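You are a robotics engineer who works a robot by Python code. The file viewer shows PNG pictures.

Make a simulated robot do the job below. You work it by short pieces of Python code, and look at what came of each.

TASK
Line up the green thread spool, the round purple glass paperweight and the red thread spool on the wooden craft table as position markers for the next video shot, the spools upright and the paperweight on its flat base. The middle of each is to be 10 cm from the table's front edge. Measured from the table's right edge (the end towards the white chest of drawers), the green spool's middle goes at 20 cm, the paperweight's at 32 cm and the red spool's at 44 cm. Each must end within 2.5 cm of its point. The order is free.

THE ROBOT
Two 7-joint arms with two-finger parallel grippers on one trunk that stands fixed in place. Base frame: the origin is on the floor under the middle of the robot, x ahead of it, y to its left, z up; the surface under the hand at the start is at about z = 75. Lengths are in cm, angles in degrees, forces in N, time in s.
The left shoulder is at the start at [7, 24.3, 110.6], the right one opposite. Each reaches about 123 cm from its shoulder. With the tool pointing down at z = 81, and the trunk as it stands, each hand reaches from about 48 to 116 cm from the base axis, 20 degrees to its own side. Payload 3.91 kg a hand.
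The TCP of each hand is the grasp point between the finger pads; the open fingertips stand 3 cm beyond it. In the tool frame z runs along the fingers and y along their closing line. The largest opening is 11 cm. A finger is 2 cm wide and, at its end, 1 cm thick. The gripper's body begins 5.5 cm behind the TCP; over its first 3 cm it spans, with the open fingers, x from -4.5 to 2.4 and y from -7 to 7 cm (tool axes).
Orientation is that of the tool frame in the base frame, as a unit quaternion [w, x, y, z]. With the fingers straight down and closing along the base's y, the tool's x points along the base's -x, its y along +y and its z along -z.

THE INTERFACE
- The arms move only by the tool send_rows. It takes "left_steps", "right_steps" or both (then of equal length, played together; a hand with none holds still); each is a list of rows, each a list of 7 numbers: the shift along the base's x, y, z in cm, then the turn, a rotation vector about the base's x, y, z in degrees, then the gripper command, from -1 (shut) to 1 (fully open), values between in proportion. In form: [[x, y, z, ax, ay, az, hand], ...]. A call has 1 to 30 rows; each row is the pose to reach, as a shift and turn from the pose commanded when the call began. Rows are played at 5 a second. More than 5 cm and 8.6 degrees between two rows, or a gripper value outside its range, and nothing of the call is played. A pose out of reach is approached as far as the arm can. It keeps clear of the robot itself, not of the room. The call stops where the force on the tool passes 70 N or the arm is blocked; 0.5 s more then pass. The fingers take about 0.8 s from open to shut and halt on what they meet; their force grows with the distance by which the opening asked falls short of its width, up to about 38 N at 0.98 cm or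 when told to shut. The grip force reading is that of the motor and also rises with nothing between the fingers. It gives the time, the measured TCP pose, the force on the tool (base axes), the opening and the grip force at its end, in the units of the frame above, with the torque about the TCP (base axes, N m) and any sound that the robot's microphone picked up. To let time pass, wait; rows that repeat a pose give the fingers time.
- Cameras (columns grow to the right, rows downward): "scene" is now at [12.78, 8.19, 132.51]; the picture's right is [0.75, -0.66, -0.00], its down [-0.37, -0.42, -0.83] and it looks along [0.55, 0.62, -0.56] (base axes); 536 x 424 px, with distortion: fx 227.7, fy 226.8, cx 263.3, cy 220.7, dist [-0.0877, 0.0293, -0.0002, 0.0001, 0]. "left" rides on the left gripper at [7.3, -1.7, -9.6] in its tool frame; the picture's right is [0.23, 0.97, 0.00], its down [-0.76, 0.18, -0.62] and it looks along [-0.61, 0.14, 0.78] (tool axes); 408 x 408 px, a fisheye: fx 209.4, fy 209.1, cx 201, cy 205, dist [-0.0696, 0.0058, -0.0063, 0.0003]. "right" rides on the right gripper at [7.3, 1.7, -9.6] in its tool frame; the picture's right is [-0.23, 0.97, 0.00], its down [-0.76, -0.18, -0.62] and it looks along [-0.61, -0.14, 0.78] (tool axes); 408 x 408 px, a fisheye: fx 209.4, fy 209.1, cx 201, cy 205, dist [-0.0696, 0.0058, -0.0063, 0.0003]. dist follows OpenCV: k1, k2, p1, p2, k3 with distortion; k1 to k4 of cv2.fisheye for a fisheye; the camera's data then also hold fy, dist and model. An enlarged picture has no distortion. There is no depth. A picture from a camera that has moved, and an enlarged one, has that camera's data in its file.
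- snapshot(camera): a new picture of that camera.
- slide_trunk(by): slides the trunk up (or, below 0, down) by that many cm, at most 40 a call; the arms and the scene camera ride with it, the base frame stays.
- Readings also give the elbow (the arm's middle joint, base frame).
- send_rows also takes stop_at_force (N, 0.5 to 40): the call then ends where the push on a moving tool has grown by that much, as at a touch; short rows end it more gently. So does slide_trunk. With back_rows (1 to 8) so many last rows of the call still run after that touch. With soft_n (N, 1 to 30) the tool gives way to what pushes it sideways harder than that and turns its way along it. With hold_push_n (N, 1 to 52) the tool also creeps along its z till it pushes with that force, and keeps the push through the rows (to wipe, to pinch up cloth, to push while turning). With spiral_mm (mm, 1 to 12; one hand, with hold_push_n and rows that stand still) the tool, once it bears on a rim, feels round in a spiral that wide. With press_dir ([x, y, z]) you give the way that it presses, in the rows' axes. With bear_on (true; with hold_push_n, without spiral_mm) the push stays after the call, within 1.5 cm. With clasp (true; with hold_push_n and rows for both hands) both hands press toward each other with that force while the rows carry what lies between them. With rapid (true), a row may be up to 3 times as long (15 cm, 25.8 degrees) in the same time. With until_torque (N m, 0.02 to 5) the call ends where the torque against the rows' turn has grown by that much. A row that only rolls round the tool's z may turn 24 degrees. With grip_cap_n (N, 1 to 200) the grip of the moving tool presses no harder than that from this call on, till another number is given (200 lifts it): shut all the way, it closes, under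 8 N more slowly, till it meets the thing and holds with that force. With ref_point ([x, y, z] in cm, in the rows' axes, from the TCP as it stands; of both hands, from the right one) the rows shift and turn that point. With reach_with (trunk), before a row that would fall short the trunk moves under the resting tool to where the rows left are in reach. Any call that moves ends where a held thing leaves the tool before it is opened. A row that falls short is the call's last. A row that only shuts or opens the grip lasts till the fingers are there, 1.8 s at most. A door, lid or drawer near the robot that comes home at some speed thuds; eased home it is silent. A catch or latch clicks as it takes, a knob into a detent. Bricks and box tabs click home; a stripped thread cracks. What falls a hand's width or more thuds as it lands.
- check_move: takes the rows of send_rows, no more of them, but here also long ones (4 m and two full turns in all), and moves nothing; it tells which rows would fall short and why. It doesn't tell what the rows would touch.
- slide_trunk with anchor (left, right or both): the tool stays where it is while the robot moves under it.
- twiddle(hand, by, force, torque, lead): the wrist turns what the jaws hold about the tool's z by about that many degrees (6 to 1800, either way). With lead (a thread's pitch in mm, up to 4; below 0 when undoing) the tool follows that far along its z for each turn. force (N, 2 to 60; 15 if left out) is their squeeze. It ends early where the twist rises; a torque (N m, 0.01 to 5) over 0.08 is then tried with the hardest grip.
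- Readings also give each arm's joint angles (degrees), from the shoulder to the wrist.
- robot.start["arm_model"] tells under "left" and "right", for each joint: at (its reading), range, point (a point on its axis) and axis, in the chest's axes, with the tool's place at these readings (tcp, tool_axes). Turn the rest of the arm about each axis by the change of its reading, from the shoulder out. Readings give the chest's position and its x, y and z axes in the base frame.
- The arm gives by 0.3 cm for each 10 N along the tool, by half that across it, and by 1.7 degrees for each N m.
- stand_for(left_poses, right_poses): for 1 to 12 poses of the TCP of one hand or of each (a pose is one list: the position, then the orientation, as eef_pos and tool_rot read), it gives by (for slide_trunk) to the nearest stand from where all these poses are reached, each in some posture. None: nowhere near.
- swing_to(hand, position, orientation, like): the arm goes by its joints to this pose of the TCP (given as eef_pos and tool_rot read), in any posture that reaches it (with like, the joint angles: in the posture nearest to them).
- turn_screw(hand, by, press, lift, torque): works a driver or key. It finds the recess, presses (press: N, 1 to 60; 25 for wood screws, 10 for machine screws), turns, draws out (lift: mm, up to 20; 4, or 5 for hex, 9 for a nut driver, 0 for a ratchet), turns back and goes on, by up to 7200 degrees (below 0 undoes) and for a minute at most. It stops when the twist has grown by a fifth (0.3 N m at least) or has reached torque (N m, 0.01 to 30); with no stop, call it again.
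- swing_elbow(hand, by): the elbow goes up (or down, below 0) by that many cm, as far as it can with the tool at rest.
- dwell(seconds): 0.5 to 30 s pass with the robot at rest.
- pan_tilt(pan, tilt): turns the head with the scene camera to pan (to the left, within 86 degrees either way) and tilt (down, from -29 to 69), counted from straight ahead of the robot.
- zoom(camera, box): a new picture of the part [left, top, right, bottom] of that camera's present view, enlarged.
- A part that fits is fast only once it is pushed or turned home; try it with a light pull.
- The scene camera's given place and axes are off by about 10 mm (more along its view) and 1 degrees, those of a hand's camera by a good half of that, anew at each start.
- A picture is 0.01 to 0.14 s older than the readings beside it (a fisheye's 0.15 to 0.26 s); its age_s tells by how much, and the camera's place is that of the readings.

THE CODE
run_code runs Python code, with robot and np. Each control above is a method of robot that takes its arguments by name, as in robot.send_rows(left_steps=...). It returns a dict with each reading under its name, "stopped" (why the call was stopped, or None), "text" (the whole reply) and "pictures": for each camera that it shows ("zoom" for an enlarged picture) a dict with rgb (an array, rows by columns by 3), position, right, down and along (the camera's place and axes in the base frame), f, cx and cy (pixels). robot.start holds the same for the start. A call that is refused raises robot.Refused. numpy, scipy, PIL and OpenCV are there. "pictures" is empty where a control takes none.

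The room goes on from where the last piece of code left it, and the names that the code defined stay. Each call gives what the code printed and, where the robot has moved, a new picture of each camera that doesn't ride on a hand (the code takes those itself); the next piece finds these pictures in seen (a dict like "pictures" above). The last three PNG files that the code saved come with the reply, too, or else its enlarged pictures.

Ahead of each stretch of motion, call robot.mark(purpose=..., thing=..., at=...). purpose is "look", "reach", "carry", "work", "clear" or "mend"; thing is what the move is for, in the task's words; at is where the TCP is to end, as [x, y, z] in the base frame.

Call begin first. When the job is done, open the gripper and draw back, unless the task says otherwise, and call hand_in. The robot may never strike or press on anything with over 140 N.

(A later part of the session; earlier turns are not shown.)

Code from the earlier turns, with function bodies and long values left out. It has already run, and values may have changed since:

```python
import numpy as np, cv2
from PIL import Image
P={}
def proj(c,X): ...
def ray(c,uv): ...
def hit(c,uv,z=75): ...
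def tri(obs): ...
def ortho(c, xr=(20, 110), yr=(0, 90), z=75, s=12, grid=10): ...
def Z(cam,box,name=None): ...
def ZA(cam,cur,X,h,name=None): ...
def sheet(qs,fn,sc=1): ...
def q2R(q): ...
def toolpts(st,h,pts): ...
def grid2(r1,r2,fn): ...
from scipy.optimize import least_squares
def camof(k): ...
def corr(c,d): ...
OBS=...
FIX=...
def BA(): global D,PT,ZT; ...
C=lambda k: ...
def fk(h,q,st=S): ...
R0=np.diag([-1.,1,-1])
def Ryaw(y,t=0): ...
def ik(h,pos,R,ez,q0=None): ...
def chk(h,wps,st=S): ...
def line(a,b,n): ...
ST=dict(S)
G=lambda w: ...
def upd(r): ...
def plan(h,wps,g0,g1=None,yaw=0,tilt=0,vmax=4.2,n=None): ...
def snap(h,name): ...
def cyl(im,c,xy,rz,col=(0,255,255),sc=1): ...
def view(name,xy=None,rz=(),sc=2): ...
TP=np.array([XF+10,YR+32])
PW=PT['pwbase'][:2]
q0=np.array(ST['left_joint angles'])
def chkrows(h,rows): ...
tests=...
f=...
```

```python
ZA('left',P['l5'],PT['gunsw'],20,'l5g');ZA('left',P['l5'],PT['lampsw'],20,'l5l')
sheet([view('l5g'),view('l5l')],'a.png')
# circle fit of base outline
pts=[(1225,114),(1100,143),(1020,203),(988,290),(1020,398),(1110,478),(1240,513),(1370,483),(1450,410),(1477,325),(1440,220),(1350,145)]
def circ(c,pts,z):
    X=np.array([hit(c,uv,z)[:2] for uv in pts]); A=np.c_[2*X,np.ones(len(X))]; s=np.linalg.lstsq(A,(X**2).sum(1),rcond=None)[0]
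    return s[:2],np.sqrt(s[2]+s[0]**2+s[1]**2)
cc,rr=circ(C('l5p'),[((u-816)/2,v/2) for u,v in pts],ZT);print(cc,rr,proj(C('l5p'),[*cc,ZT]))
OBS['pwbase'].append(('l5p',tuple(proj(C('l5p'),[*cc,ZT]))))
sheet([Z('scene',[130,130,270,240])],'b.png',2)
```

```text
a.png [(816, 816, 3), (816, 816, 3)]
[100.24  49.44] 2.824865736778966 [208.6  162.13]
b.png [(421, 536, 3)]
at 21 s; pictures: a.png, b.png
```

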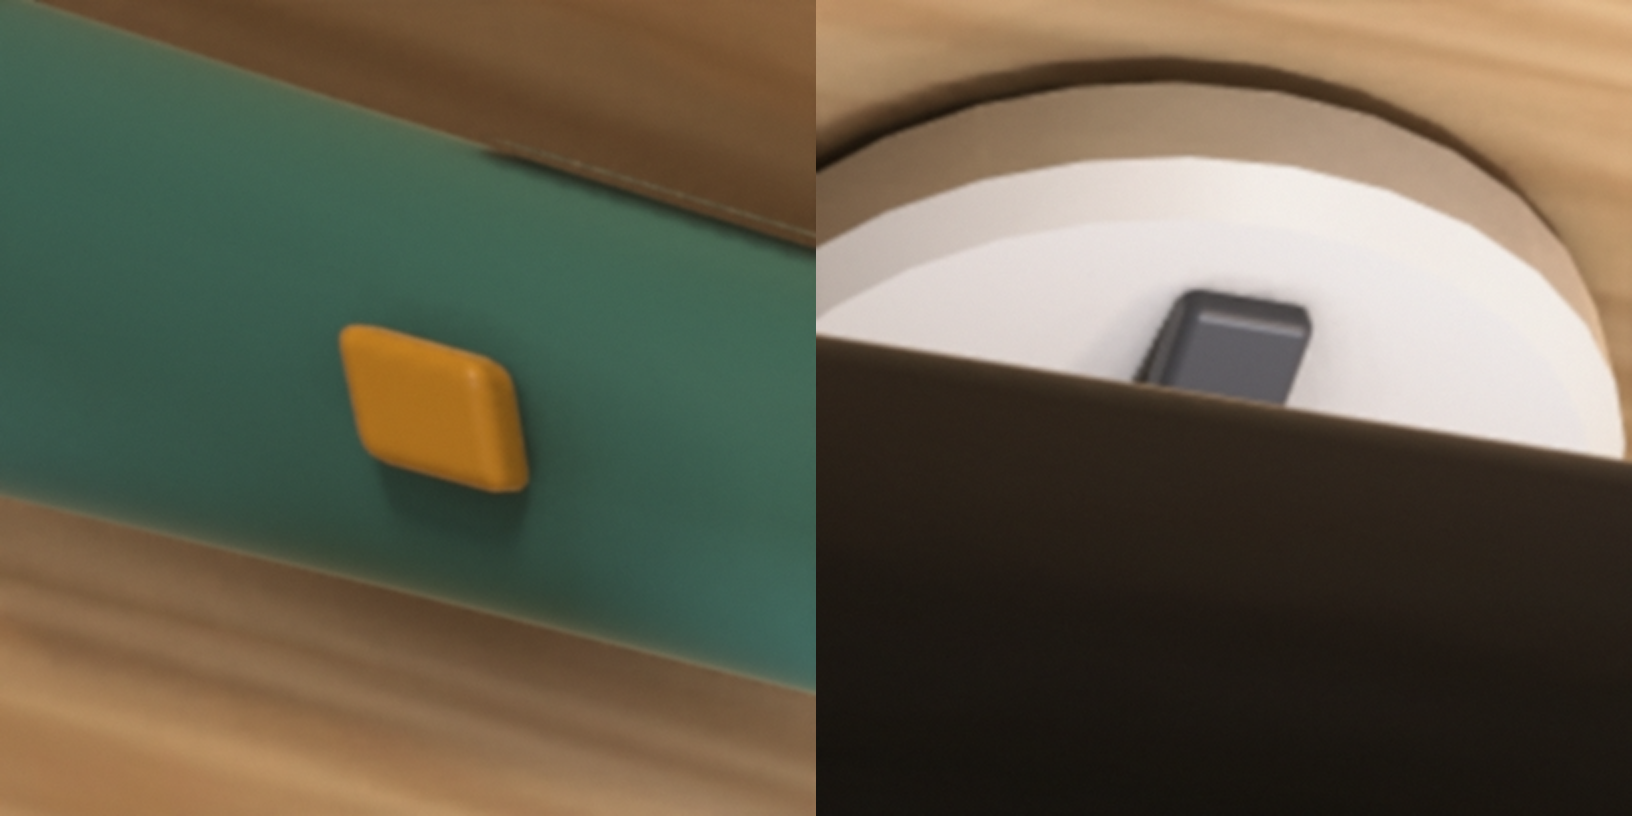

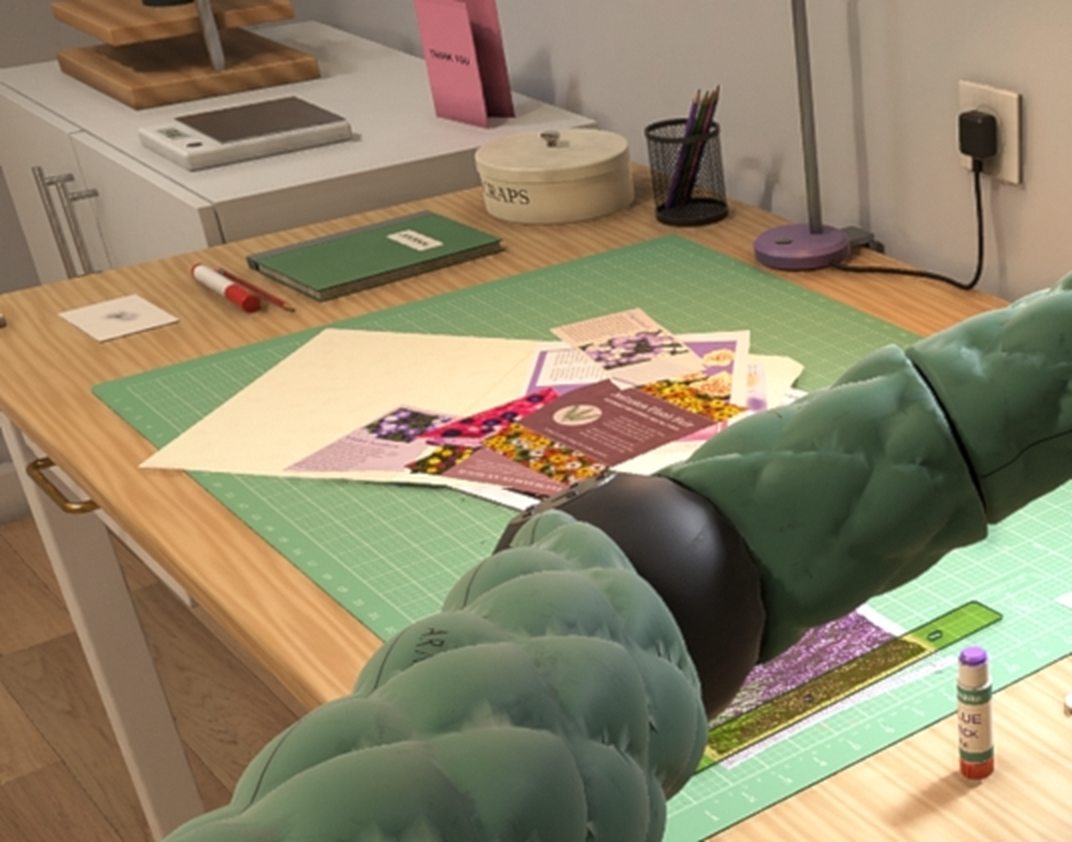

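```python
OBS['gunsw'].append(('l5g',(417/2,403/2)))
BA()
PW=PT['pwbase'][:2]
rows=plan('left',[(PW[0]-1.5,PW[1],86),(*PW,82.5),(*PW,79.6)],1,G(9),n=9)
print(chkrows('left',rows))
t=chkrows('left',rows)
if t.startswith('every'):
    upd(robot.send_rows(left_steps=rows))
    snap('left','l6'); ZA('left',P['l6'],[*PW,76.5],70,'l6p')
    P['s6']=robot.snapshot(camera='scene')['pictures']['scene']; ZA('scene',P['s6'],[*PW,77],20,'s6p')
    sheet([view('l6p',PW,[(2.83,ZT)]),view('s6p',PW,[(2.83,ZT)])],'a.png')
```

```text
cost 9.201812677990146 ZT 74.7897035917431 0.33414300039412703
[[ 0.27  0.11  0.13  0.9   0.91  0.85]
 [ 0.14  0.32  0.77 -0.29  0.31 -0.19]
 [ 0.44 -0.08  0.26 -0.36  0.03 -0.08]]
ph_in [54.52 90.62 75.09] [0.24 0.51 0.35] [0.06 0.02]
grid [48.79 77.   75.04] [0.17 0.34 0.34] [0.03 0.01]
ph_out [53.79 91.83 75.09] [0.23 0.53 0.35] [0.05 0.01]
rollend [59.6  56.94 76.08] [0.14 0.14 0.24] [0.07 0.02 0.01]
knob [70.38 21.1  78.56] [0.12 0.11 0.2 ] [0.04 0.02 0.05]
gunsw [84.18 35.99 80.02] [0.09 0.11 0.16] [0.05 0.02 0.  ]
lampsw [108.69  60.05  77.63] [0.67 0.56 0.55] [0.03 0.01]
redtop [77.12 27.1  79.03] [0.15 0.15 0.28] [0.08 0.02]
pa1 [76.08  1.13 78.03] [0.19 0.19 0.31] [0.06 0.02]
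pa2 [83.38  1.42 78.18] [0.27 0.21 0.36] [0.07 0.02]
pa3 [76.49 -9.25 78.12] [0.22 0.27 0.3 ] [0.06 0.02]
pa4 [83.94 -8.99 78.01] [0.29 0.3  0.34] [0.02 0.01]
pwbase [100.43  49.47  74.78] [0.24 0.1  0.33] [0.1  0.04 0.02]
greentop [57.96 36.71 79.14] [0.13 0.08 0.23] [0.06 0.11 0.04]
fix [0.03 0.06 0.05 0.04 0.03 0.09 0.05 0.05 0.05 0.15]
every row is in reach
time_s: 23.4
left_eef_pos: [100.53, 49.52, 79.6]
left_tool_rot: [-0.003, -0.001, 1.0, -0.001]
left_wrist_force: [-0.2, -0.7, 0.8]
left_moment: [-0.02, 0.01, -0.01]
left_finger_gap: 9.11
left_gripper_force: 0.1
left_joint angles: [68.8, 36.9, -55.4, 53.0, 63.4, -95.7, 9.7]
left_elbow: [49.55, 54.26, 96.22]
right_eef_pos: [51.99, 6.91, 93.07]
right_tool_rot: [0.002, 0.001, 1.0, 0.002]
right_wrist_force: [0.0, -0.5, -0.2]
right_moment: [0.03, 0.0, -0.02]
right_finger_gap: 10.91
right_gripper_force: 0.0
right_joint angles: [83.3, 23.5, -81.1, 126.6, 87.9, -98.5, 102.5]
right_elbow: [57.74, -42.3, 105.22]
left joints allow a turn about the tool's z of: [180.0, -170.0]
trunk travel left (down, up): [-55.1, 38.9]
chest position: [1.2, 0.25, 110.54]
chest axes: [[0.9999, -0.0002, -0.0109], [0.0002, 1.0, -0.0024], [0.0109, 0.0024, 0.9999]]
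head pan, tilt: [48.4, 33.6]
a.png [(816, 816, 3), (842, 1072, 3)]
at 23 s; pictures: scene, a.png
```

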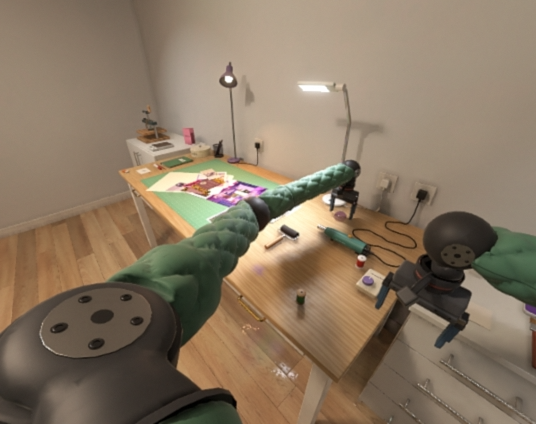

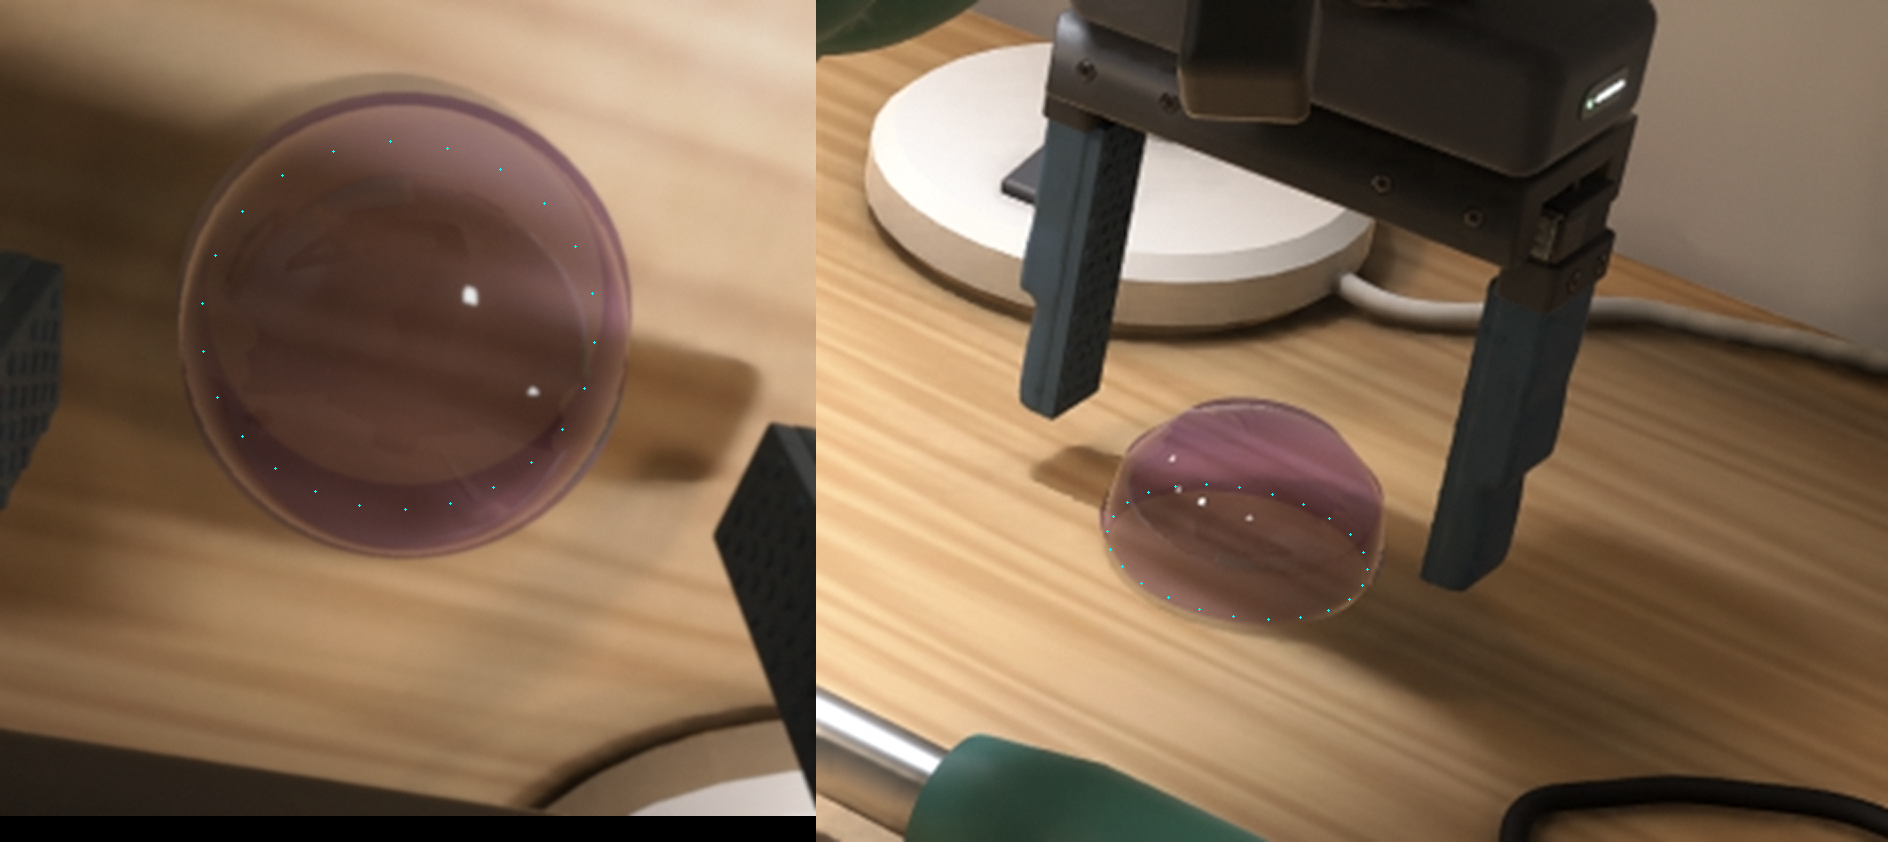

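```python
pts=[(400,484),(300,460),(235,395),(207,310),(604,300),(560,415),(490,465),(400,104),(500,130),(310,125)]
cc,rr=circ(C('l6p'),[(u/2,v/2) for u,v in pts],ZT);print(cc,rr)
OBS['pwbase'].append(('l6p',tuple(proj(C('l6p'),[*cc,ZT]))))
gp=ST['left_finger_gap']/2
FIX+=[('s6p',((1054-816)/2,417/2),toolpts(ST,'left',[(1,gp,3)])[0],0.15),('s6p',((1100-816)/2,390/2),toolpts(ST,'left',[(-1,gp,3)])[0],0.15),('s6p',((1422-816)/2,580/2),toolpts(ST,'left',[(1,-gp,3)])[0],0.15),
 ('l6p',(62/2,264/2),toolpts(ST,'left',[(1,-gp,3)])[0],0.08),('l6p',(772/2,422/2),toolpts(ST,'left',[(1,gp,3)])[0],0.08),('l6p',(713/2,537/2),toolpts(ST,'left',[(-1,gp,3)])[0],0.08)]
BA()
print(circ(C('l6p'),[(u/2,v/2) for u,v in pts],ZT))
print('shadow spot',tri([(C('l6p'),(757/2,372/2)),(C('s6p'),((1031-816)/2,474/2))]))
```

```text
[99.98 49.46] 2.816742153970593
cost 22.024144450859477 ZT 75.10721010751426 0.2290272384885239
[[ 0.25  0.14  0.26  0.91  0.91  0.83]
 [ 0.01  0.37  0.85 -0.03  0.4  -0.16]
 [ 0.38 -0.04  0.27 -0.21  0.24 -0.15]]
ph_in [54.29 90.08 75.41] [0.2  0.42 0.25] [0.09 0.03]
grid [48.63 76.63 75.36] [0.15 0.27 0.25] [0.02 0.  ]
ph_out [53.57 91.28 75.41] [0.2  0.43 0.25] [0.07 0.02]
rollend [59.43 56.82 76.25] [0.13 0.13 0.21] [0.07 0.01 0.02]
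knob [70.31 21.14 78.51] [0.11 0.09 0.18] [0.06 0.02 0.02]
gunsw [84.12 36.   80.11] [0.09 0.09 0.13] [0.07 0.08 0.07]
lampsw [108.22  59.87  77.9 ] [0.6  0.5  0.45] [0.05 0.02]
redtop [77.03 27.14 79.08] [0.14 0.14 0.27] [0.09 0.03]
pa1 [76.06  1.21 78.07] [0.18 0.17 0.3 ] [0.04 0.01]
pa2 [83.34  1.52 78.2 ] [0.26 0.18 0.34] [0.08 0.02]
pa3 [76.5  -9.15 78.12] [0.21 0.23 0.29] [0.04 0.02]
pa4 [83.94 -8.87 78.  ] [0.28 0.25 0.32] [0.03 0.01]
pwbase [99.94 49.33 75.11] [0.13 0.06 0.21] [0.14 0.03 0.16 0.07]
greentop [57.9  36.73 79.2 ] [0.13 0.07 0.22] [0.06 0.15 0.06]
fix [0.1  0.1  0.14 0.09 0.03 0.09 0.03 0.03 0.06 0.17 0.09 0.03 0.15 0.13
 0.16 0.18]
(array([99.86, 49.33]), np.float64(2.7387377898465535))
shadow spot (array([99.54, 54.44, 75.01]), [0.04330597386449273, 0.043305973864487236])
at 23 s; pictures: none, as the robot has not moved
```

```python
PW=np.array([99.9,49.35])
upd(robot.send_rows(left_steps=plan('left',[(*PW,78.25)],G(9),G(7.8),n=4),stop_at_force=5))
r=upd(robot.send_rows(left_steps=[[0,0,0,0,0,0,-1]],grip_cap_n=18))
snap('left','l7'); ZA('left',P['l7'],[*PW,76.5],70,'l7p')
P['s7']=robot.snapshot(camera='scene')['pictures']['scene']; ZA('scene',P['s7'],[*PW,77],20,'s7p')
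sheet([view('l7p',PW,[(2.75,ZT)]),view('s7p')],'a.png')
```

```text
time_s: 24.5
left_eef_pos: [99.78, 49.32, 78.31]
left_tool_rot: [0.003, -0.001, 1.0, 0.001]
left_wrist_force: [0.6, -0.1, 0.2]
left_moment: [0.01, -0.02, 0.02]
left_finger_gap: 7.97
left_gripper_force: 0.0
left_joint angles: [67.2, 37.8, -55.1, 55.2, 63.1, -94.7, 10.7]
left_elbow: [48.91, 54.92, 95.27]
right_eef_pos: [51.97, 6.94, 93.07]
right_tool_rot: [0.002, 0.001, 1.0, 0.002]
right_wrist_force: [0.7, -0.9, -0.1]
right_moment: [-0.02, 0.0, -0.02]
right_finger_gap: 10.91
right_gripper_force: 0.1
right_joint angles: [83.3, 23.5, -81.1, 126.6, 87.9, -98.5, 102.5]
right_elbow: [57.83, -42.76, 105.1]
left joints allow a turn about the tool's z of: [180.0, -170.0]
trunk travel left (down, up): [-55.1, 38.9]
chest position: [1.18, 0.27, 110.54]
chest axes: [[0.9999, -0.0001, -0.0107], [0.0001, 1.0, -0.0027], [0.0107, 0.0027, 0.9999]]
head pan, tilt: [48.5, 33.6]
time_s: 27.0
left_eef_pos: [99.78, 49.19, 78.27]
left_tool_rot: [0.001, -0.001, 1.0, 0.002]
left_wrist_force: [-0.2, -0.1, -0.5]
left_mean force: [0.03, 0.12, 0.01]
left_moment: [-0.04, -0.01, 0.02]
left_finger_gap: 6.1
left_gripper_force: 18.6
left_joint angles: [67.2, 37.6, -55.1, 55.0, 63.2, -95.0, 10.6]
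left_elbow: [49.22, 54.94, 95.42]
right_eef_pos: [51.99, 6.93, 93.06]
right_tool_rot: [0.002, 0.0, 1.0, 0.002]
right_wrist_force: [0.3, -0.2, 0.8]
right_mean force: [0.08, 0.03, 0.04]
right_moment: [-0.04, 0.02, -0.01]
right_finger_gap: 10.91
right_gripper_force: 0.1
right_joint angles: [83.3, 23.5, -81.1, 126.6, 87.9, -98.5, 102.5]
right_elbow: [57.45, -42.43, 105.28]
left joints allow a turn about the tool's z of: [180.0, -170.0]
trunk travel left (down, up): [-55.1, 38.9]
chest position: [1.22, 0.27, 110.53]
chest axes: [[0.9999, 0.0, -0.011], [0.0, 1.0, -0.0026], [0.011, 0.0026, 0.9999]]
head pan, tilt: [48.4, 33.6]
a.png [(816, 816, 3), (842, 1072, 3)]
at 27 s; pictures: scene, a.png
```

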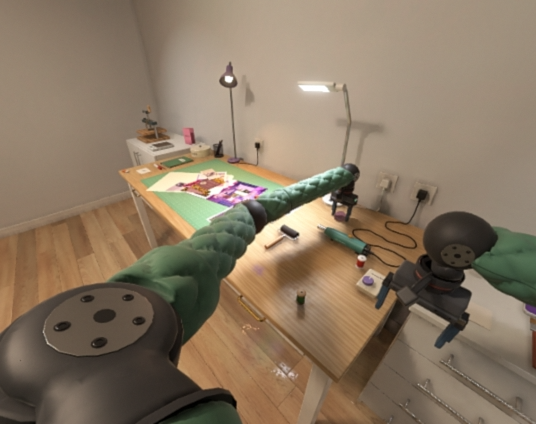

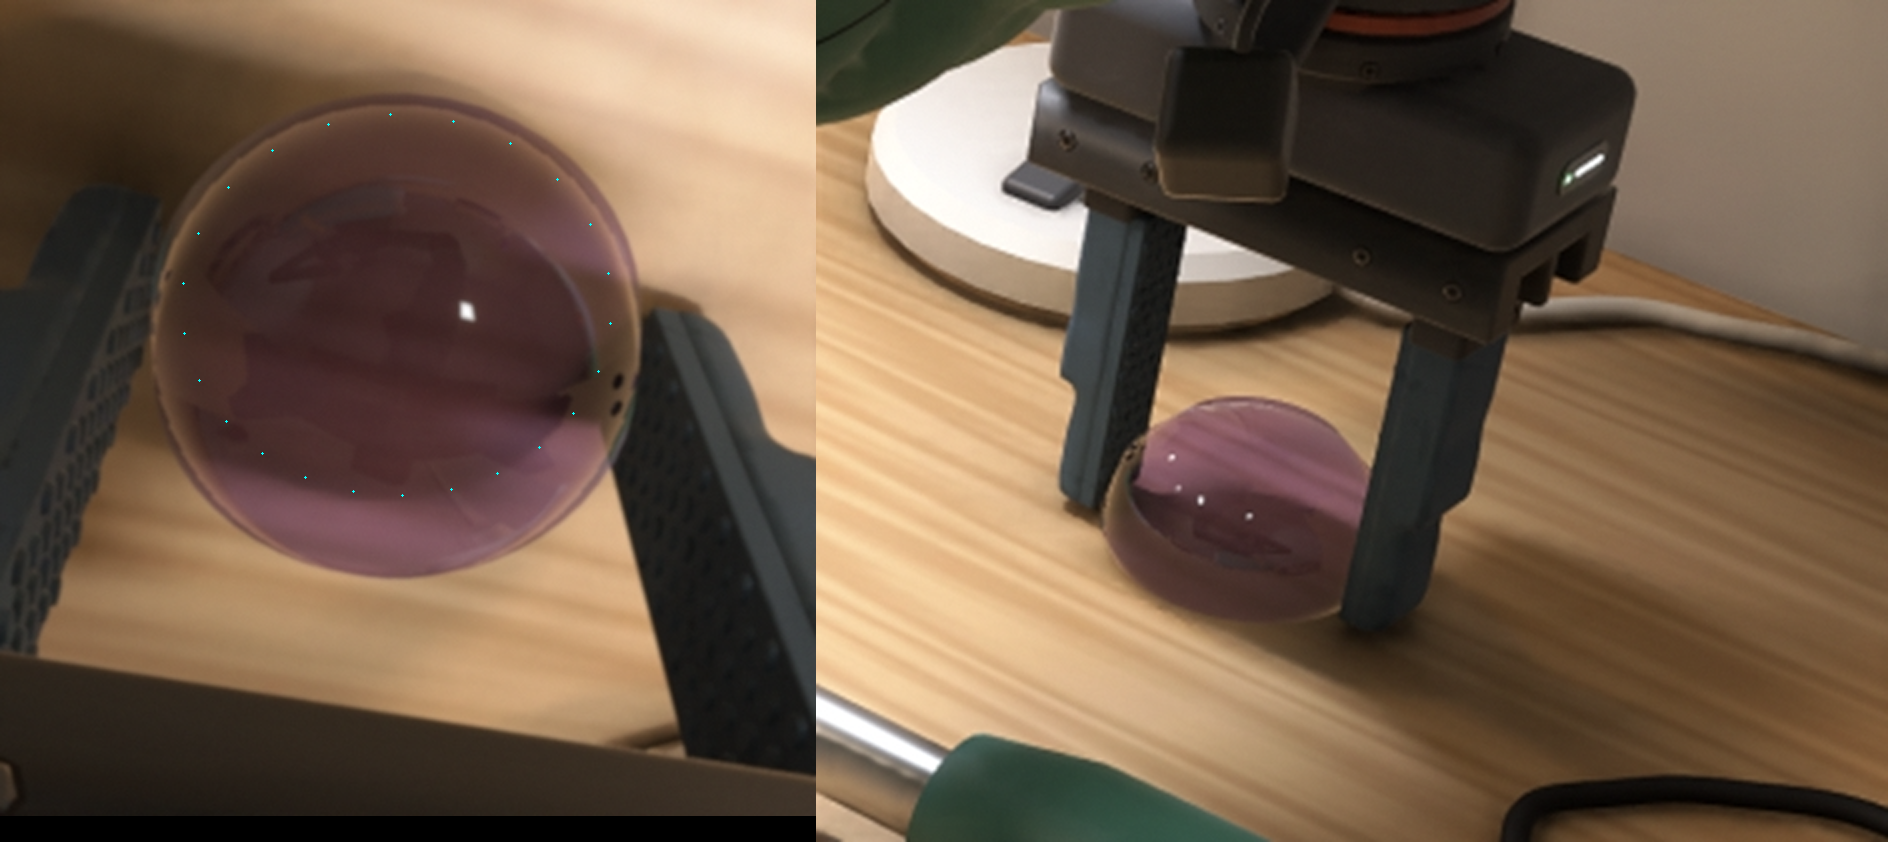

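```python
ZP=ST['left_eef_pos'][2]
robot.mark(purpose="carry",thing="round purple glass paperweight",at=[*map(float,TP),float(ZP)])
upd(robot.send_rows(left_steps=plan('left',[(99.4,49.15,81.5),(96.5,48.9,85.5)],-1,n=6)))
snap('left','l8'); X=np.array(ST['left_eef_pos'])+[0.12,0.16,-1.77]; ZA('left',P['l8'],X,70,'l8p')
P['s8']=robot.snapshot(camera='scene')['pictures']['scene']; ZA('scene',P['s8'],X,20,'s8p')
sheet([view('l8p'),view('s8p')],'a.png')
rows=plan('left',[(88,48,86.8),(76,46.9,86.8),(54,44.7,82.5),(*TP,78.9)],-1,vmax=3.6)
print(len(rows),chkrows('left',rows))
```

```text
time_s: 29.2
left_eef_pos: [96.46, 49.09, 85.62]
left_tool_rot: [0.0, 0.003, 1.0, -0.001]
left_wrist_force: [0.2, 0.3, -0.5]
left_moment: [0.01, 0.0, 0.01]
left_finger_gap: 4.05
left_gripper_force: 0.0
left_joint angles: [68.5, 42.2, -53.8, 64.8, 66.0, -101.0, 14.8]
left_elbow: [47.14, 58.33, 97.08]
right_eef_pos: [51.98, 6.94, 93.06]
right_tool_rot: [0.002, 0.0, 1.0, 0.002]
right_wrist_force: [0.0, -0.3, -0.6]
right_moment: [0.0, 0.01, -0.03]
right_finger_gap: 10.91
right_gripper_force: 0.0
right_joint angles: [83.3, 23.5, -81.1, 126.6, 87.8, -98.4, 102.4]
right_elbow: [58.0, -42.47, 105.2]
left joints allow a turn about the tool's z of: [180.0, -170.0]
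trunk travel left (down, up): [-55.2, 38.8]
chest position: [1.17, 0.28, 110.57]
chest axes: [[0.9999, 0.0001, -0.0106], [-0.0001, 1.0, -0.0027], [0.0106, 0.0027, 0.9999]]
head pan, tilt: [48.5, 33.6]
stopped in row 6 (left hand): the held thing left the tool; the commanded pose is now the measured one
a.png [(816, 816, 3), (842, 1072, 3)]
21 every row is in reach
at 30 s; pictures: scene, a.png
```

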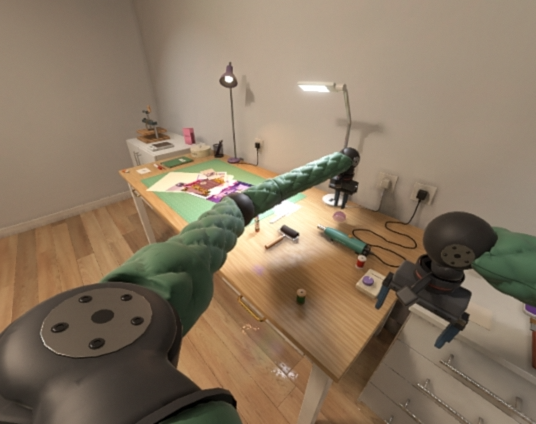

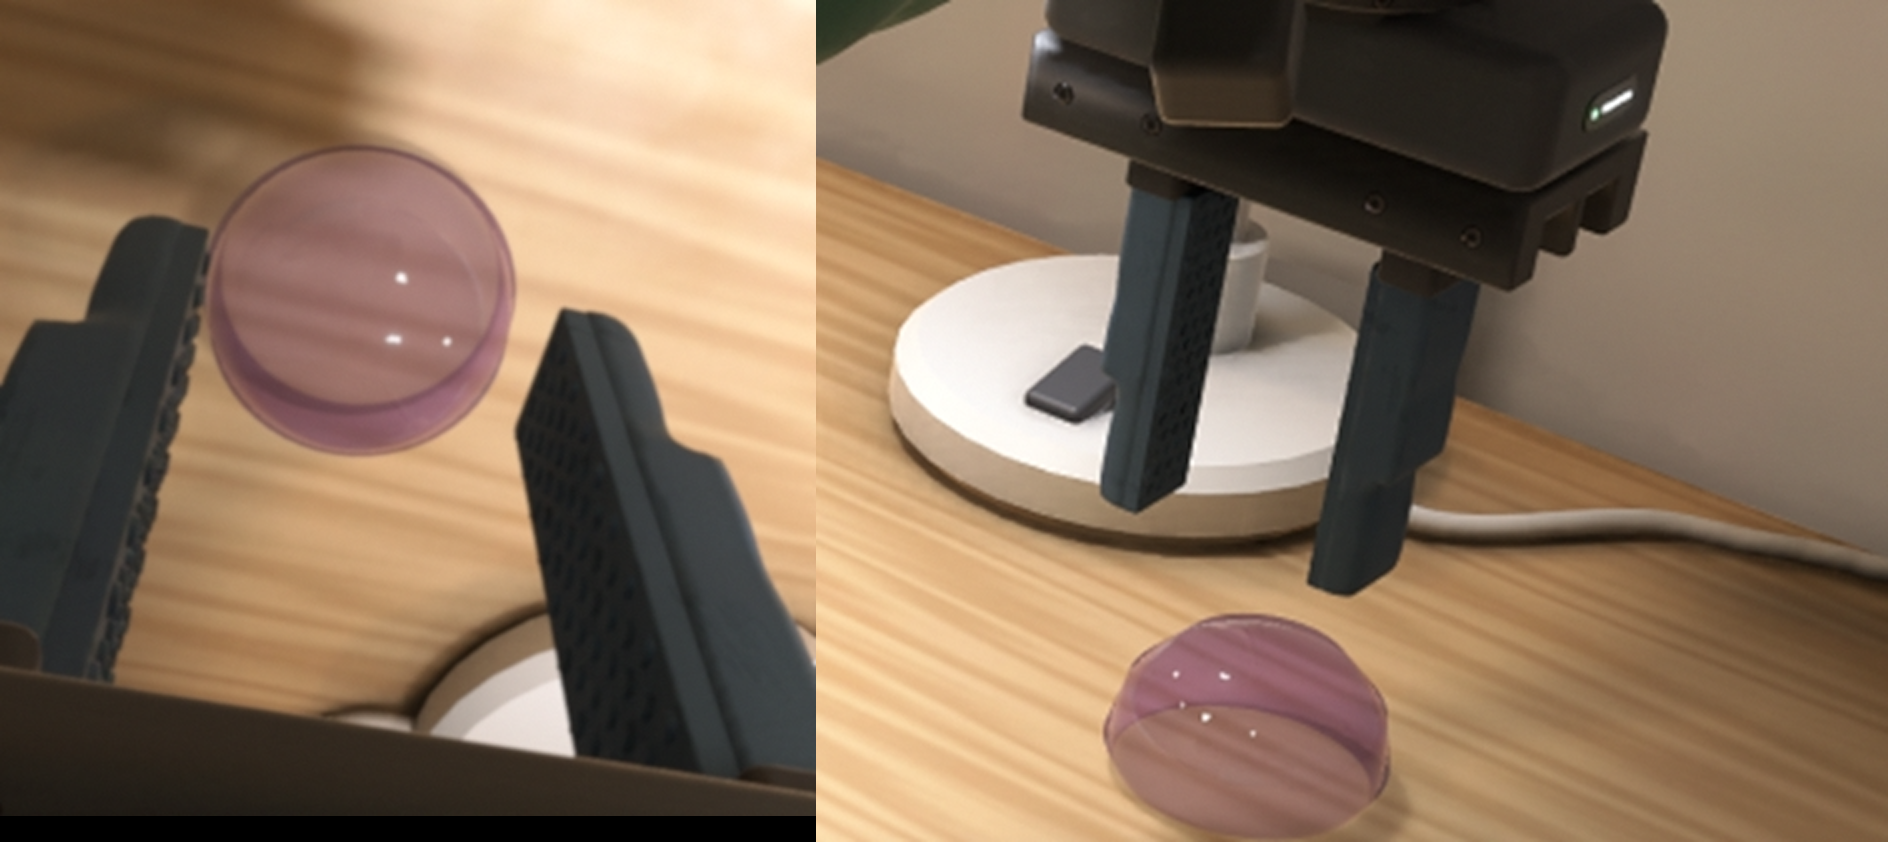

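```python
pts=[(360,152),(290,170),(238,220),(221,280),(245,350),(300,393),(360,405),(430,390),(485,340),(504,280),(485,215),(430,168)]
cc,rr=circ(C('l8p'),[(u/2,v/2) for u,v in pts],ZT);print(cc,rr)
ZA('scene',P['s8'],[*cc,76.5],8,'s8q');ZA('left',P['l8'],[*cc,76.5],30,'l8q')
sheet([view('l8q'),view('s8q')],'a.png')
snap('right','r8');print(proj(P['r8'],[*cc,76.5]))
Image.fromarray((255*(P['s7p']['rgb'][180:340,100:340]/255.)**.6).astype(np.uint8)).resize((1440,960),Image.LANCZOS).save('b.png')
```

```text
[99.6  49.49] 2.7996727685403817
a.png [(816, 816, 3), (842, 1072, 3)]
[361.62 260.17]
at 31 s; pictures: a.png, b.png
```

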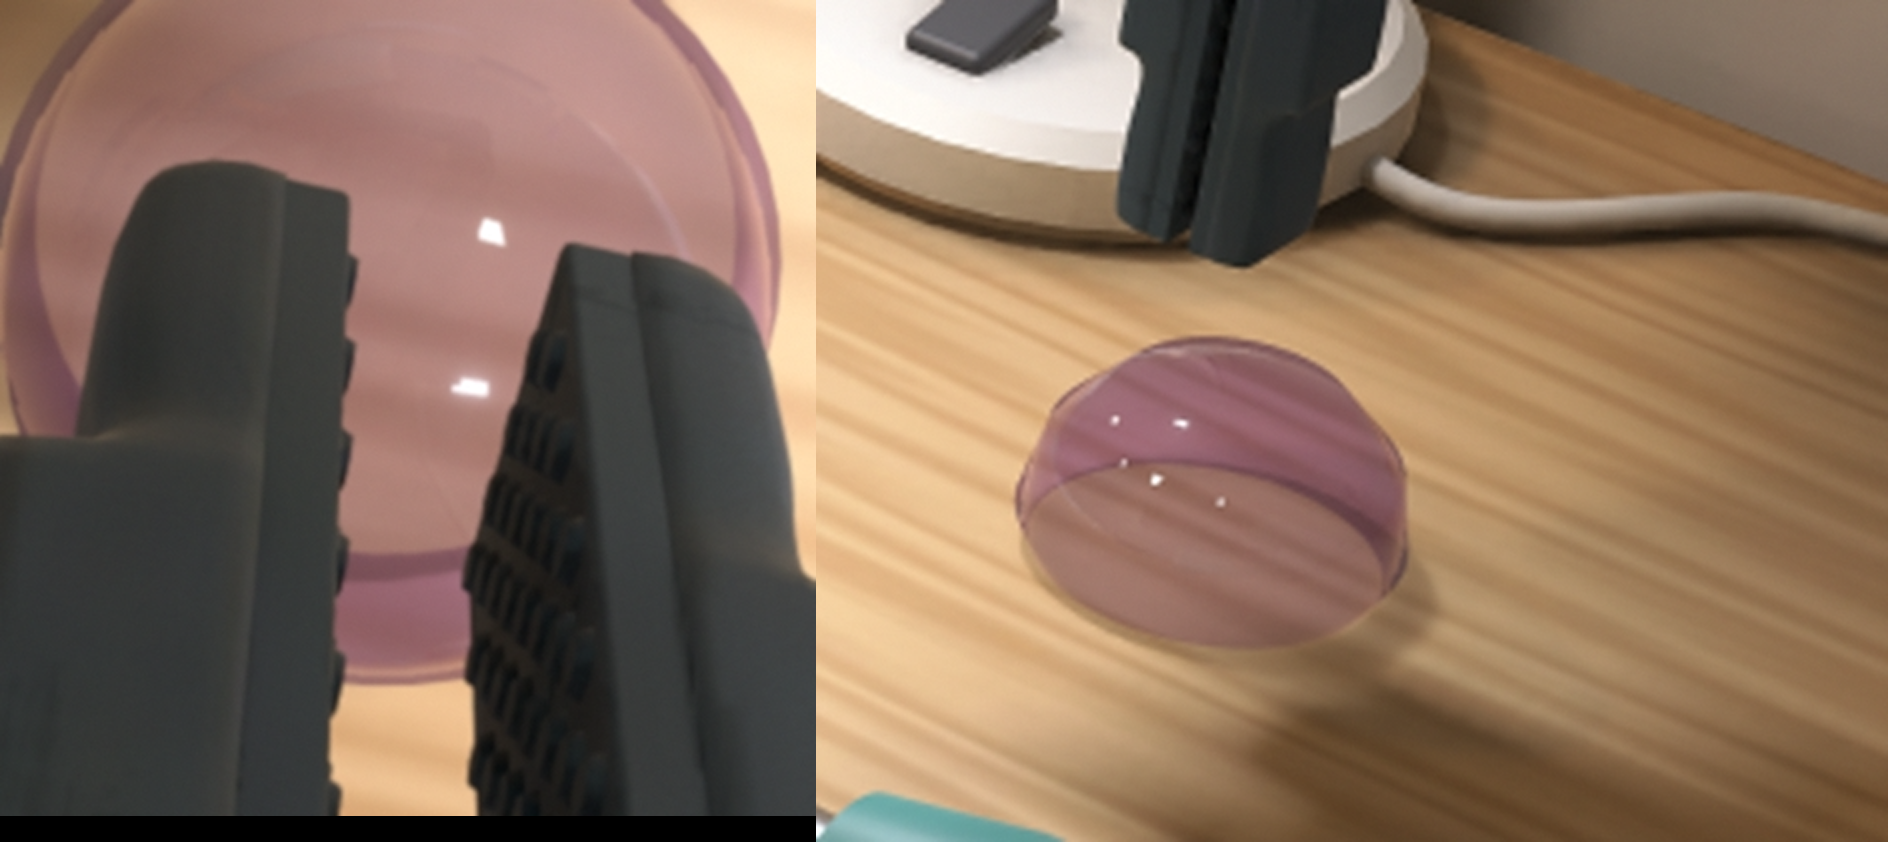

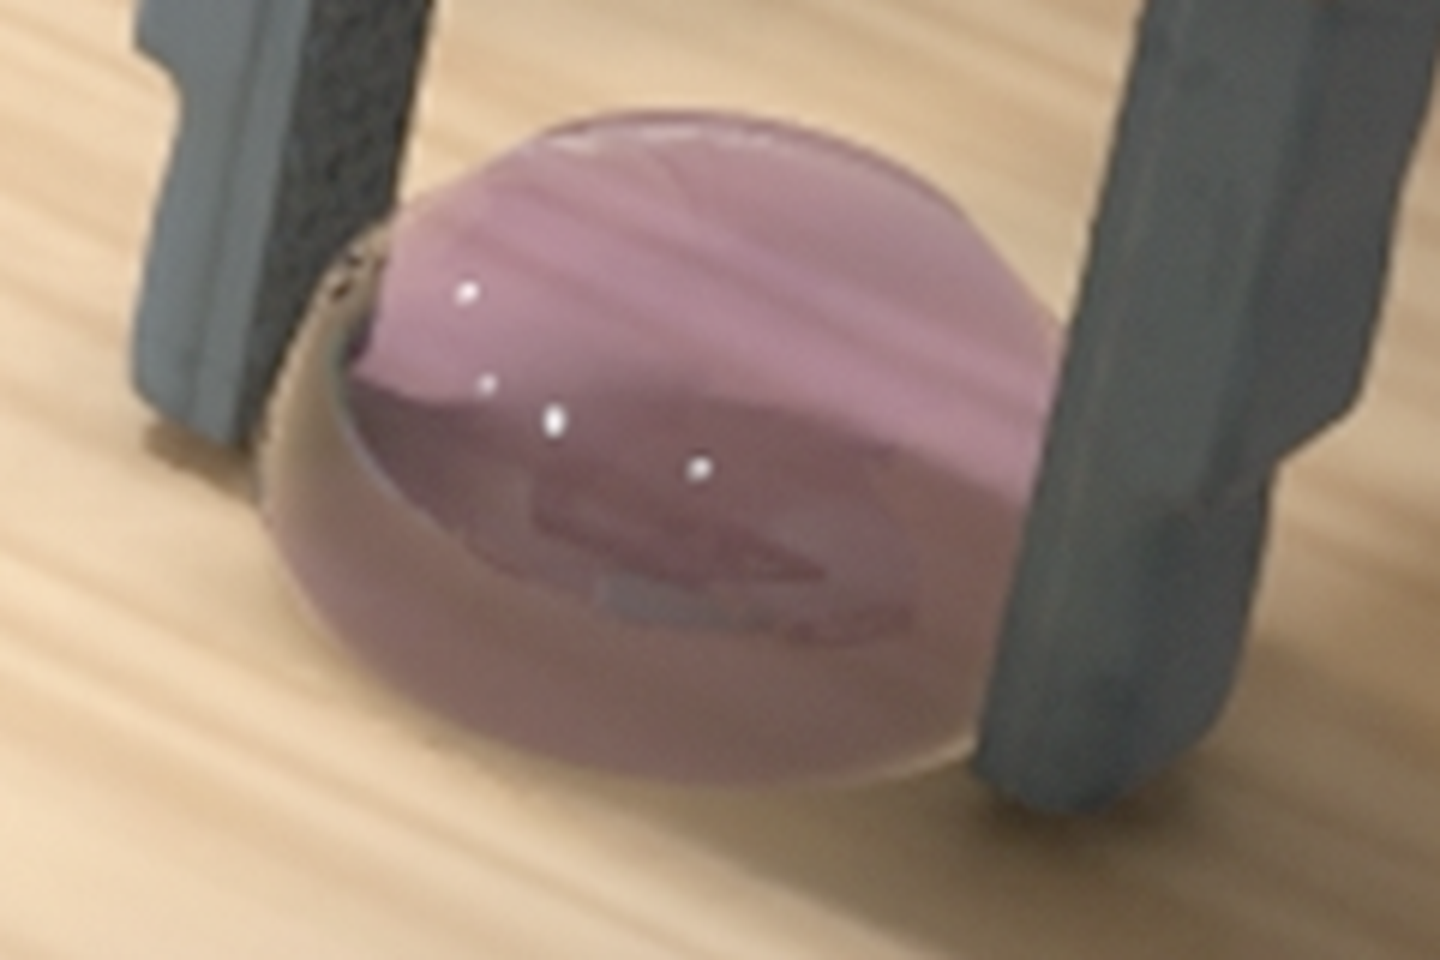

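```python
# profile fit on the start pictures (base circle gives the centre for each view)
def prep(name,base,sil,conv):
    c=C(name); cc,rr=circ(c,[conv(*p) for p in base],75.0); print(name,cc,rr)
    return c,cc,np.array([conv(*p) for p in sil]),rr
V=[prep('sp',[(210,580),(290,485),(420,440),(560,438),(720,472),(860,545),(970,660),(985,730),(850,828),(680,852),(500,822),(350,765),(250,680)],
  [(186,520),(196,470),(235,395),(270,320),(320,275),(400,235),(480,187),(600,168),(720,178),(820,215),(895,265),(960,340),(1020,410),(1037,480),(1037,570),(1041,650),(1025,705),(195,570)],lambda u,v:(160+u/6-.5,130+v/6-.5)),
 prep('rp',[(167,520),(200,395),(320,280),(480,197),(640,168),(760,190),(800,260),(760,375),(620,510),(460,590),(300,617),(195,590)],
  [(180,598),(235,648),(310,685),(385,720),(470,729),(600,720),(750,685),(870,610),(945,515),(965,425),(974,365),(955,315),(890,247),(840,202),(770,174)],lambda u,v:(70+u/6-.5,140+v/6-.5))]
th=np.linspace(0,2*np.pi,180,endpoint=False)
def rs(x):
    out=[]
    for c,cc_,sil,rr in V:
        k=rr/2.8
        X=np.concatenate([np.c_[cc_[0]+k*r*np.cos(th),cc_[1]+k*r*np.sin(th),np.full(180,75+k*z)] for r,z in [(2.8,0)]+list(x.reshape(-1,2))])
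        from scipy.spatial import ConvexHull
        E=ConvexHull(proj(c,X)).equations
        out+=list((sil@E[:,:2].T+E[:,2]).max(1))
    return np.array(out)
s=least_squares(rs,[3.05,.5,2.7,2.2,1.8,3.2],diff_step=1e-3);print(s.x.reshape(-1,2),np.std(s.fun))
```

```text
sp [99.97 49.31] 2.8297519686515993
rp [100.15  49.32] 2.8348520205687913
[[3.05 0.55]
 [2.77 1.96]
 [1.8  3.02]] 0.6413873428077218
at 31 s; pictures: none, as the robot has not moved
```

```python
print(circ(C('s8q'),[((u-816)/2,v/2) for u,v in [(1026,528),(1065,485),(1150,462),(1250,475),(1340,520),(1385,585),(1320,638),(1240,648),(1140,630),(1060,585)]],75.0))
PW=np.array([99.65,49.45])
robot.mark(purpose="mend",thing="round purple glass paperweight",at=[float(PW[0]),float(PW[1]),78.0])
rows=plan('left',[(99.0,49.4,83.8),(*PW,81.5),(*PW,78.6)],G(8),n=9)
rows[0][6]=G(5)
r=upd(robot.send_rows(left_steps=rows))
if not r['stopped']:
    d=PW-np.array(ST['left_eef_pos'][:2])
    r=upd(robot.send_rows(left_steps=[[float(d[0]*min(1,i/3)),float(d[1]*min(1,i/3)),-0.12*i,0,0,0,G(8)] for i in range(1,11)],stop_at_force=3))
snap('left','l9'); ZA('left',P['l9'],[*PW,76.5],75,'l9p')
P['s9']=robot.snapshot(camera='scene')['pictures']['scene']; ZA('scene',P['s9'],[*PW,77],14,'s9p')
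sheet([view('l9p',ST['left_eef_pos'][:2],[(2.8,75)]),view('s9p')],'a.png')
```

```text
(array([99.43, 49.45]), np.float64(2.7868288493526987))
time_s: 33.7
left_eef_pos: [99.62, 49.47, 78.36]
left_tool_rot: [-0.002, -0.001, 1.0, 0.001]
left_wrist_force: [1.0, -0.1, -0.2]
left_moment: [-0.03, -0.03, -0.01]
left_finger_gap: 7.96
left_gripper_force: 0.1
left_joint angles: [67.2, 37.5, -54.5, 54.7, 62.9, -95.5, 10.3]
left_elbow: [49.3, 54.64, 95.3]
right_eef_pos: [51.99, 6.93, 93.06]
right_tool_rot: [0.002, 0.0, 1.0, 0.002]
right_wrist_force: [0.1, -0.1, 0.4]
right_moment: [-0.01, -0.01, -0.01]
right_finger_gap: 10.91
right_gripper_force: 0.1
right_joint angles: [83.3, 23.5, -81.1, 126.6, 87.8, -98.4, 102.4]
right_elbow: [57.68, -42.74, 105.21]
left joints allow a turn about the tool's z of: [180.0, -170.0]
trunk travel left (down, up): [-55.2, 38.8]
chest position: [1.2, 0.26, 110.57]
chest axes: [[0.9999, 0.0, -0.0108], [0.0, 1.0, -0.0025], [0.0108, 0.0025, 0.9999]]
head pan, tilt: [48.4, 33.6]
time_s: 35.5
left_eef_pos: [99.59, 49.37, 78.05]
left_tool_rot: [-0.002, -0.001, 1.0, 0.0]
left_wrist_force: [-0.8, -0.3, 0.8]
left_moment: [-0.06, 0.01, 0.04]
left_finger_gap: 7.95
left_gripper_force: 0.1
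left_joint angles: [66.8, 37.5, -54.4, 54.8, 62.8, -95.3, 10.3]
left_elbow: [48.75, 55.07, 94.94]
right_eef_pos: [51.96, 7.01, 92.95]
right_tool_rot: [0.002, 0.0, 1.0, 0.002]
right_wrist_force: [0.6, 0.3, -0.4]
right_moment: [0.0, 0.03, 0.01]
right_finger_gap: 10.91
right_gripper_force: 0.1
right_joint angles: [83.3, 23.5, -81.1, 126.5, 87.8, -98.4, 102.4]
right_elbow: [57.9, -42.49, 105.15]
left joints allow a turn about the tool's z of: [180.0, -170.0]
trunk travel left (down, up): [-55.2, 38.8]
chest position: [1.18, 0.26, 110.56]
chest axes: [[0.9999, 0.0, -0.0107], [0.0, 1.0, -0.0025], [0.0107, 0.0025, 0.9999]]
head pan, tilt: [48.4, 33.6]
stopped in row 6 (left hand): the force on the tool changed by as much as was asked; the commanded pose now lies on the row's line, as far along as the tool got
a.png [(816, 816, 3), (842, 1072, 3)]
at 36 s; pictures: scene, a.png
```

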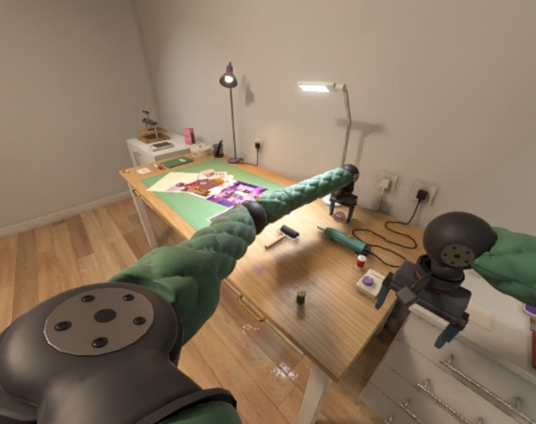

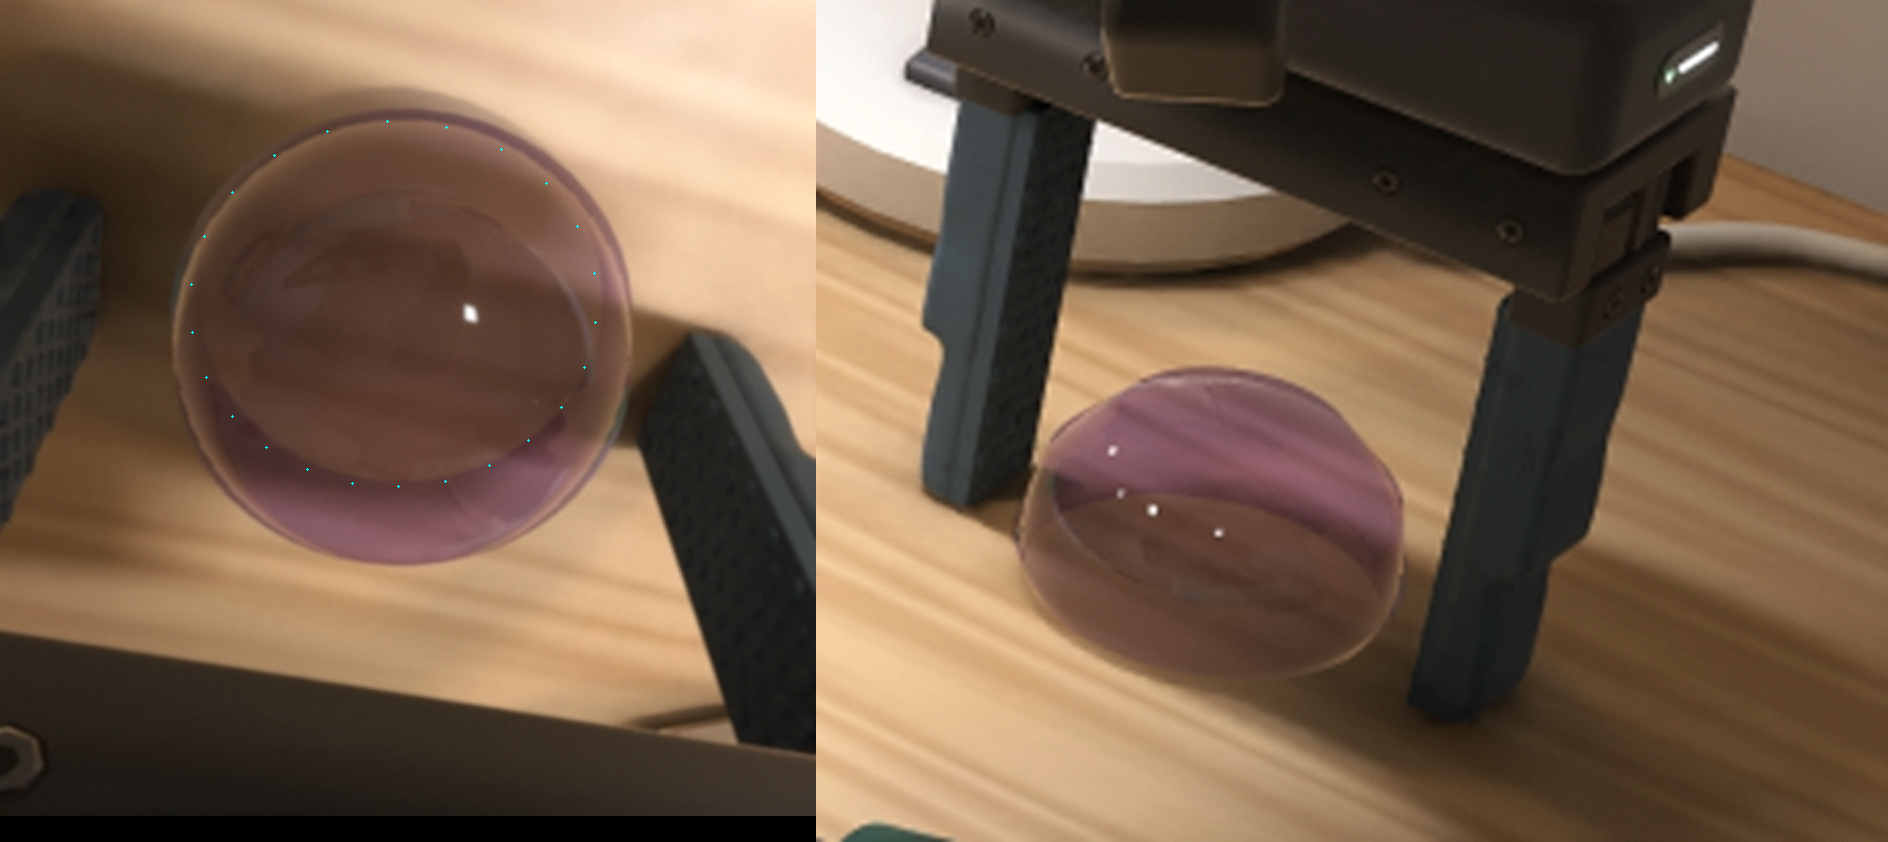

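```python
r=upd(robot.send_rows(left_steps=[[0,0,-0.1,0,0,0,G(7.5)],[0,0,-0.1,0,0,0,-1]],grip_cap_n=30))
ZP=ST['left_eef_pos'][2]
BOX=[125,105,285,265]
Z('left',BOX,'l10a')
robot.mark(purpose="carry",thing="round purple glass paperweight",at=[*map(float,TP),float(ZP)])
r=upd(robot.send_rows(left_steps=[[0,0,z,0,0,0,-1] for z in (0.1,0.3,0.55,0.8,0.95,1.0,1.0,1.0)]))
Z('left',BOX,'l10b')
P['s10']=robot.snapshot(camera='scene')['pictures']['scene']; ZA('scene',P['s10'],[*PW,77],14,'s10p')
sheet([view('l10a'),view('l10b')],'a.png');sheet([view('s10p')],'b.png')
```

```text
time_s: 36.6
left_eef_pos: [99.63, 49.35, 78.06]
left_tool_rot: [0.0, -0.001, 1.0, 0.002]
left_wrist_force: [-1.3, -1.2, 3.0]
left_moment: [-0.02, -0.05, -0.01]
left_finger_gap: 6.04
left_gripper_force: 28.7
left_joint angles: [66.8, 37.4, -54.5, 54.8, 62.6, -95.2, 10.4]
left_elbow: [48.88, 54.83, 94.91]
right_eef_pos: [51.92, 6.98, 92.97]
right_tool_rot: [0.002, 0.0, 1.0, 0.002]
right_wrist_force: [-0.1, 0.4, -0.5]
right_moment: [-0.02, -0.02, -0.03]
right_finger_gap: 10.91
right_gripper_force: 0.0
right_joint angles: [83.3, 23.4, -81.1, 126.5, 87.8, -98.4, 102.4]
right_elbow: [57.9, -42.49, 105.15]
left joints allow a turn about the tool's z of: [180.0, -170.0]
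trunk travel left (down, up): [-55.2, 38.8]
chest position: [1.14, 0.22, 110.53]
chest axes: [[0.9999, -0.0001, -0.0102], [0.0, 1.0, -0.0022], [0.0102, 0.0022, 0.9999]]
head pan, tilt: [48.5, 33.6]
time_s: 38.3
left_eef_pos: [99.57, 49.26, 78.84]
left_tool_rot: [0.0, -0.001, 1.0, 0.002]
left_wrist_force: [0.2, -0.4, -1.6]
left_mean force: [0.13, -0.36, -1.68]
left_moment: [0.02, 0.03, 0.0]
left_finger_gap: 6.04
left_gripper_force: 28.9
left_joint angles: [67.1, 37.7, -54.2, 55.4, 62.7, -95.9, 10.6]
left_elbow: [49.19, 54.75, 95.11]
right_eef_pos: [51.95, 7.0, 92.96]
right_tool_rot: [0.002, 0.0, 1.0, 0.002]
right_wrist_force: [0.6, 0.1, 0.2]
right_mean force: [0.11, 0.04, -0.33]
right_moment: [0.0, 0.0, -0.03]
right_finger_gap: 10.91
right_gripper_force: 0.1
right_joint angles: [83.3, 23.5, -81.1, 126.6, 87.8, -98.5, 102.5]
right_elbow: [57.7, -42.39, 105.21]
left joints allow a turn about the tool's z of: [180.0, -170.0]
trunk travel left (down, up): [-55.2, 38.8]
chest position: [1.29, 0.33, 110.55]
chest axes: [[0.9999, 0.0, -0.011], [0.0, 1.0, -0.0026], [0.011, 0.0026, 0.9999]]
head pan, tilt: [48.5, 33.6]
a.png [(816, 816, 3), (816, 816, 3)]
b.png [(842, 1072, 3)]
at 38 s; pictures: scene, a.png, b.png
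```

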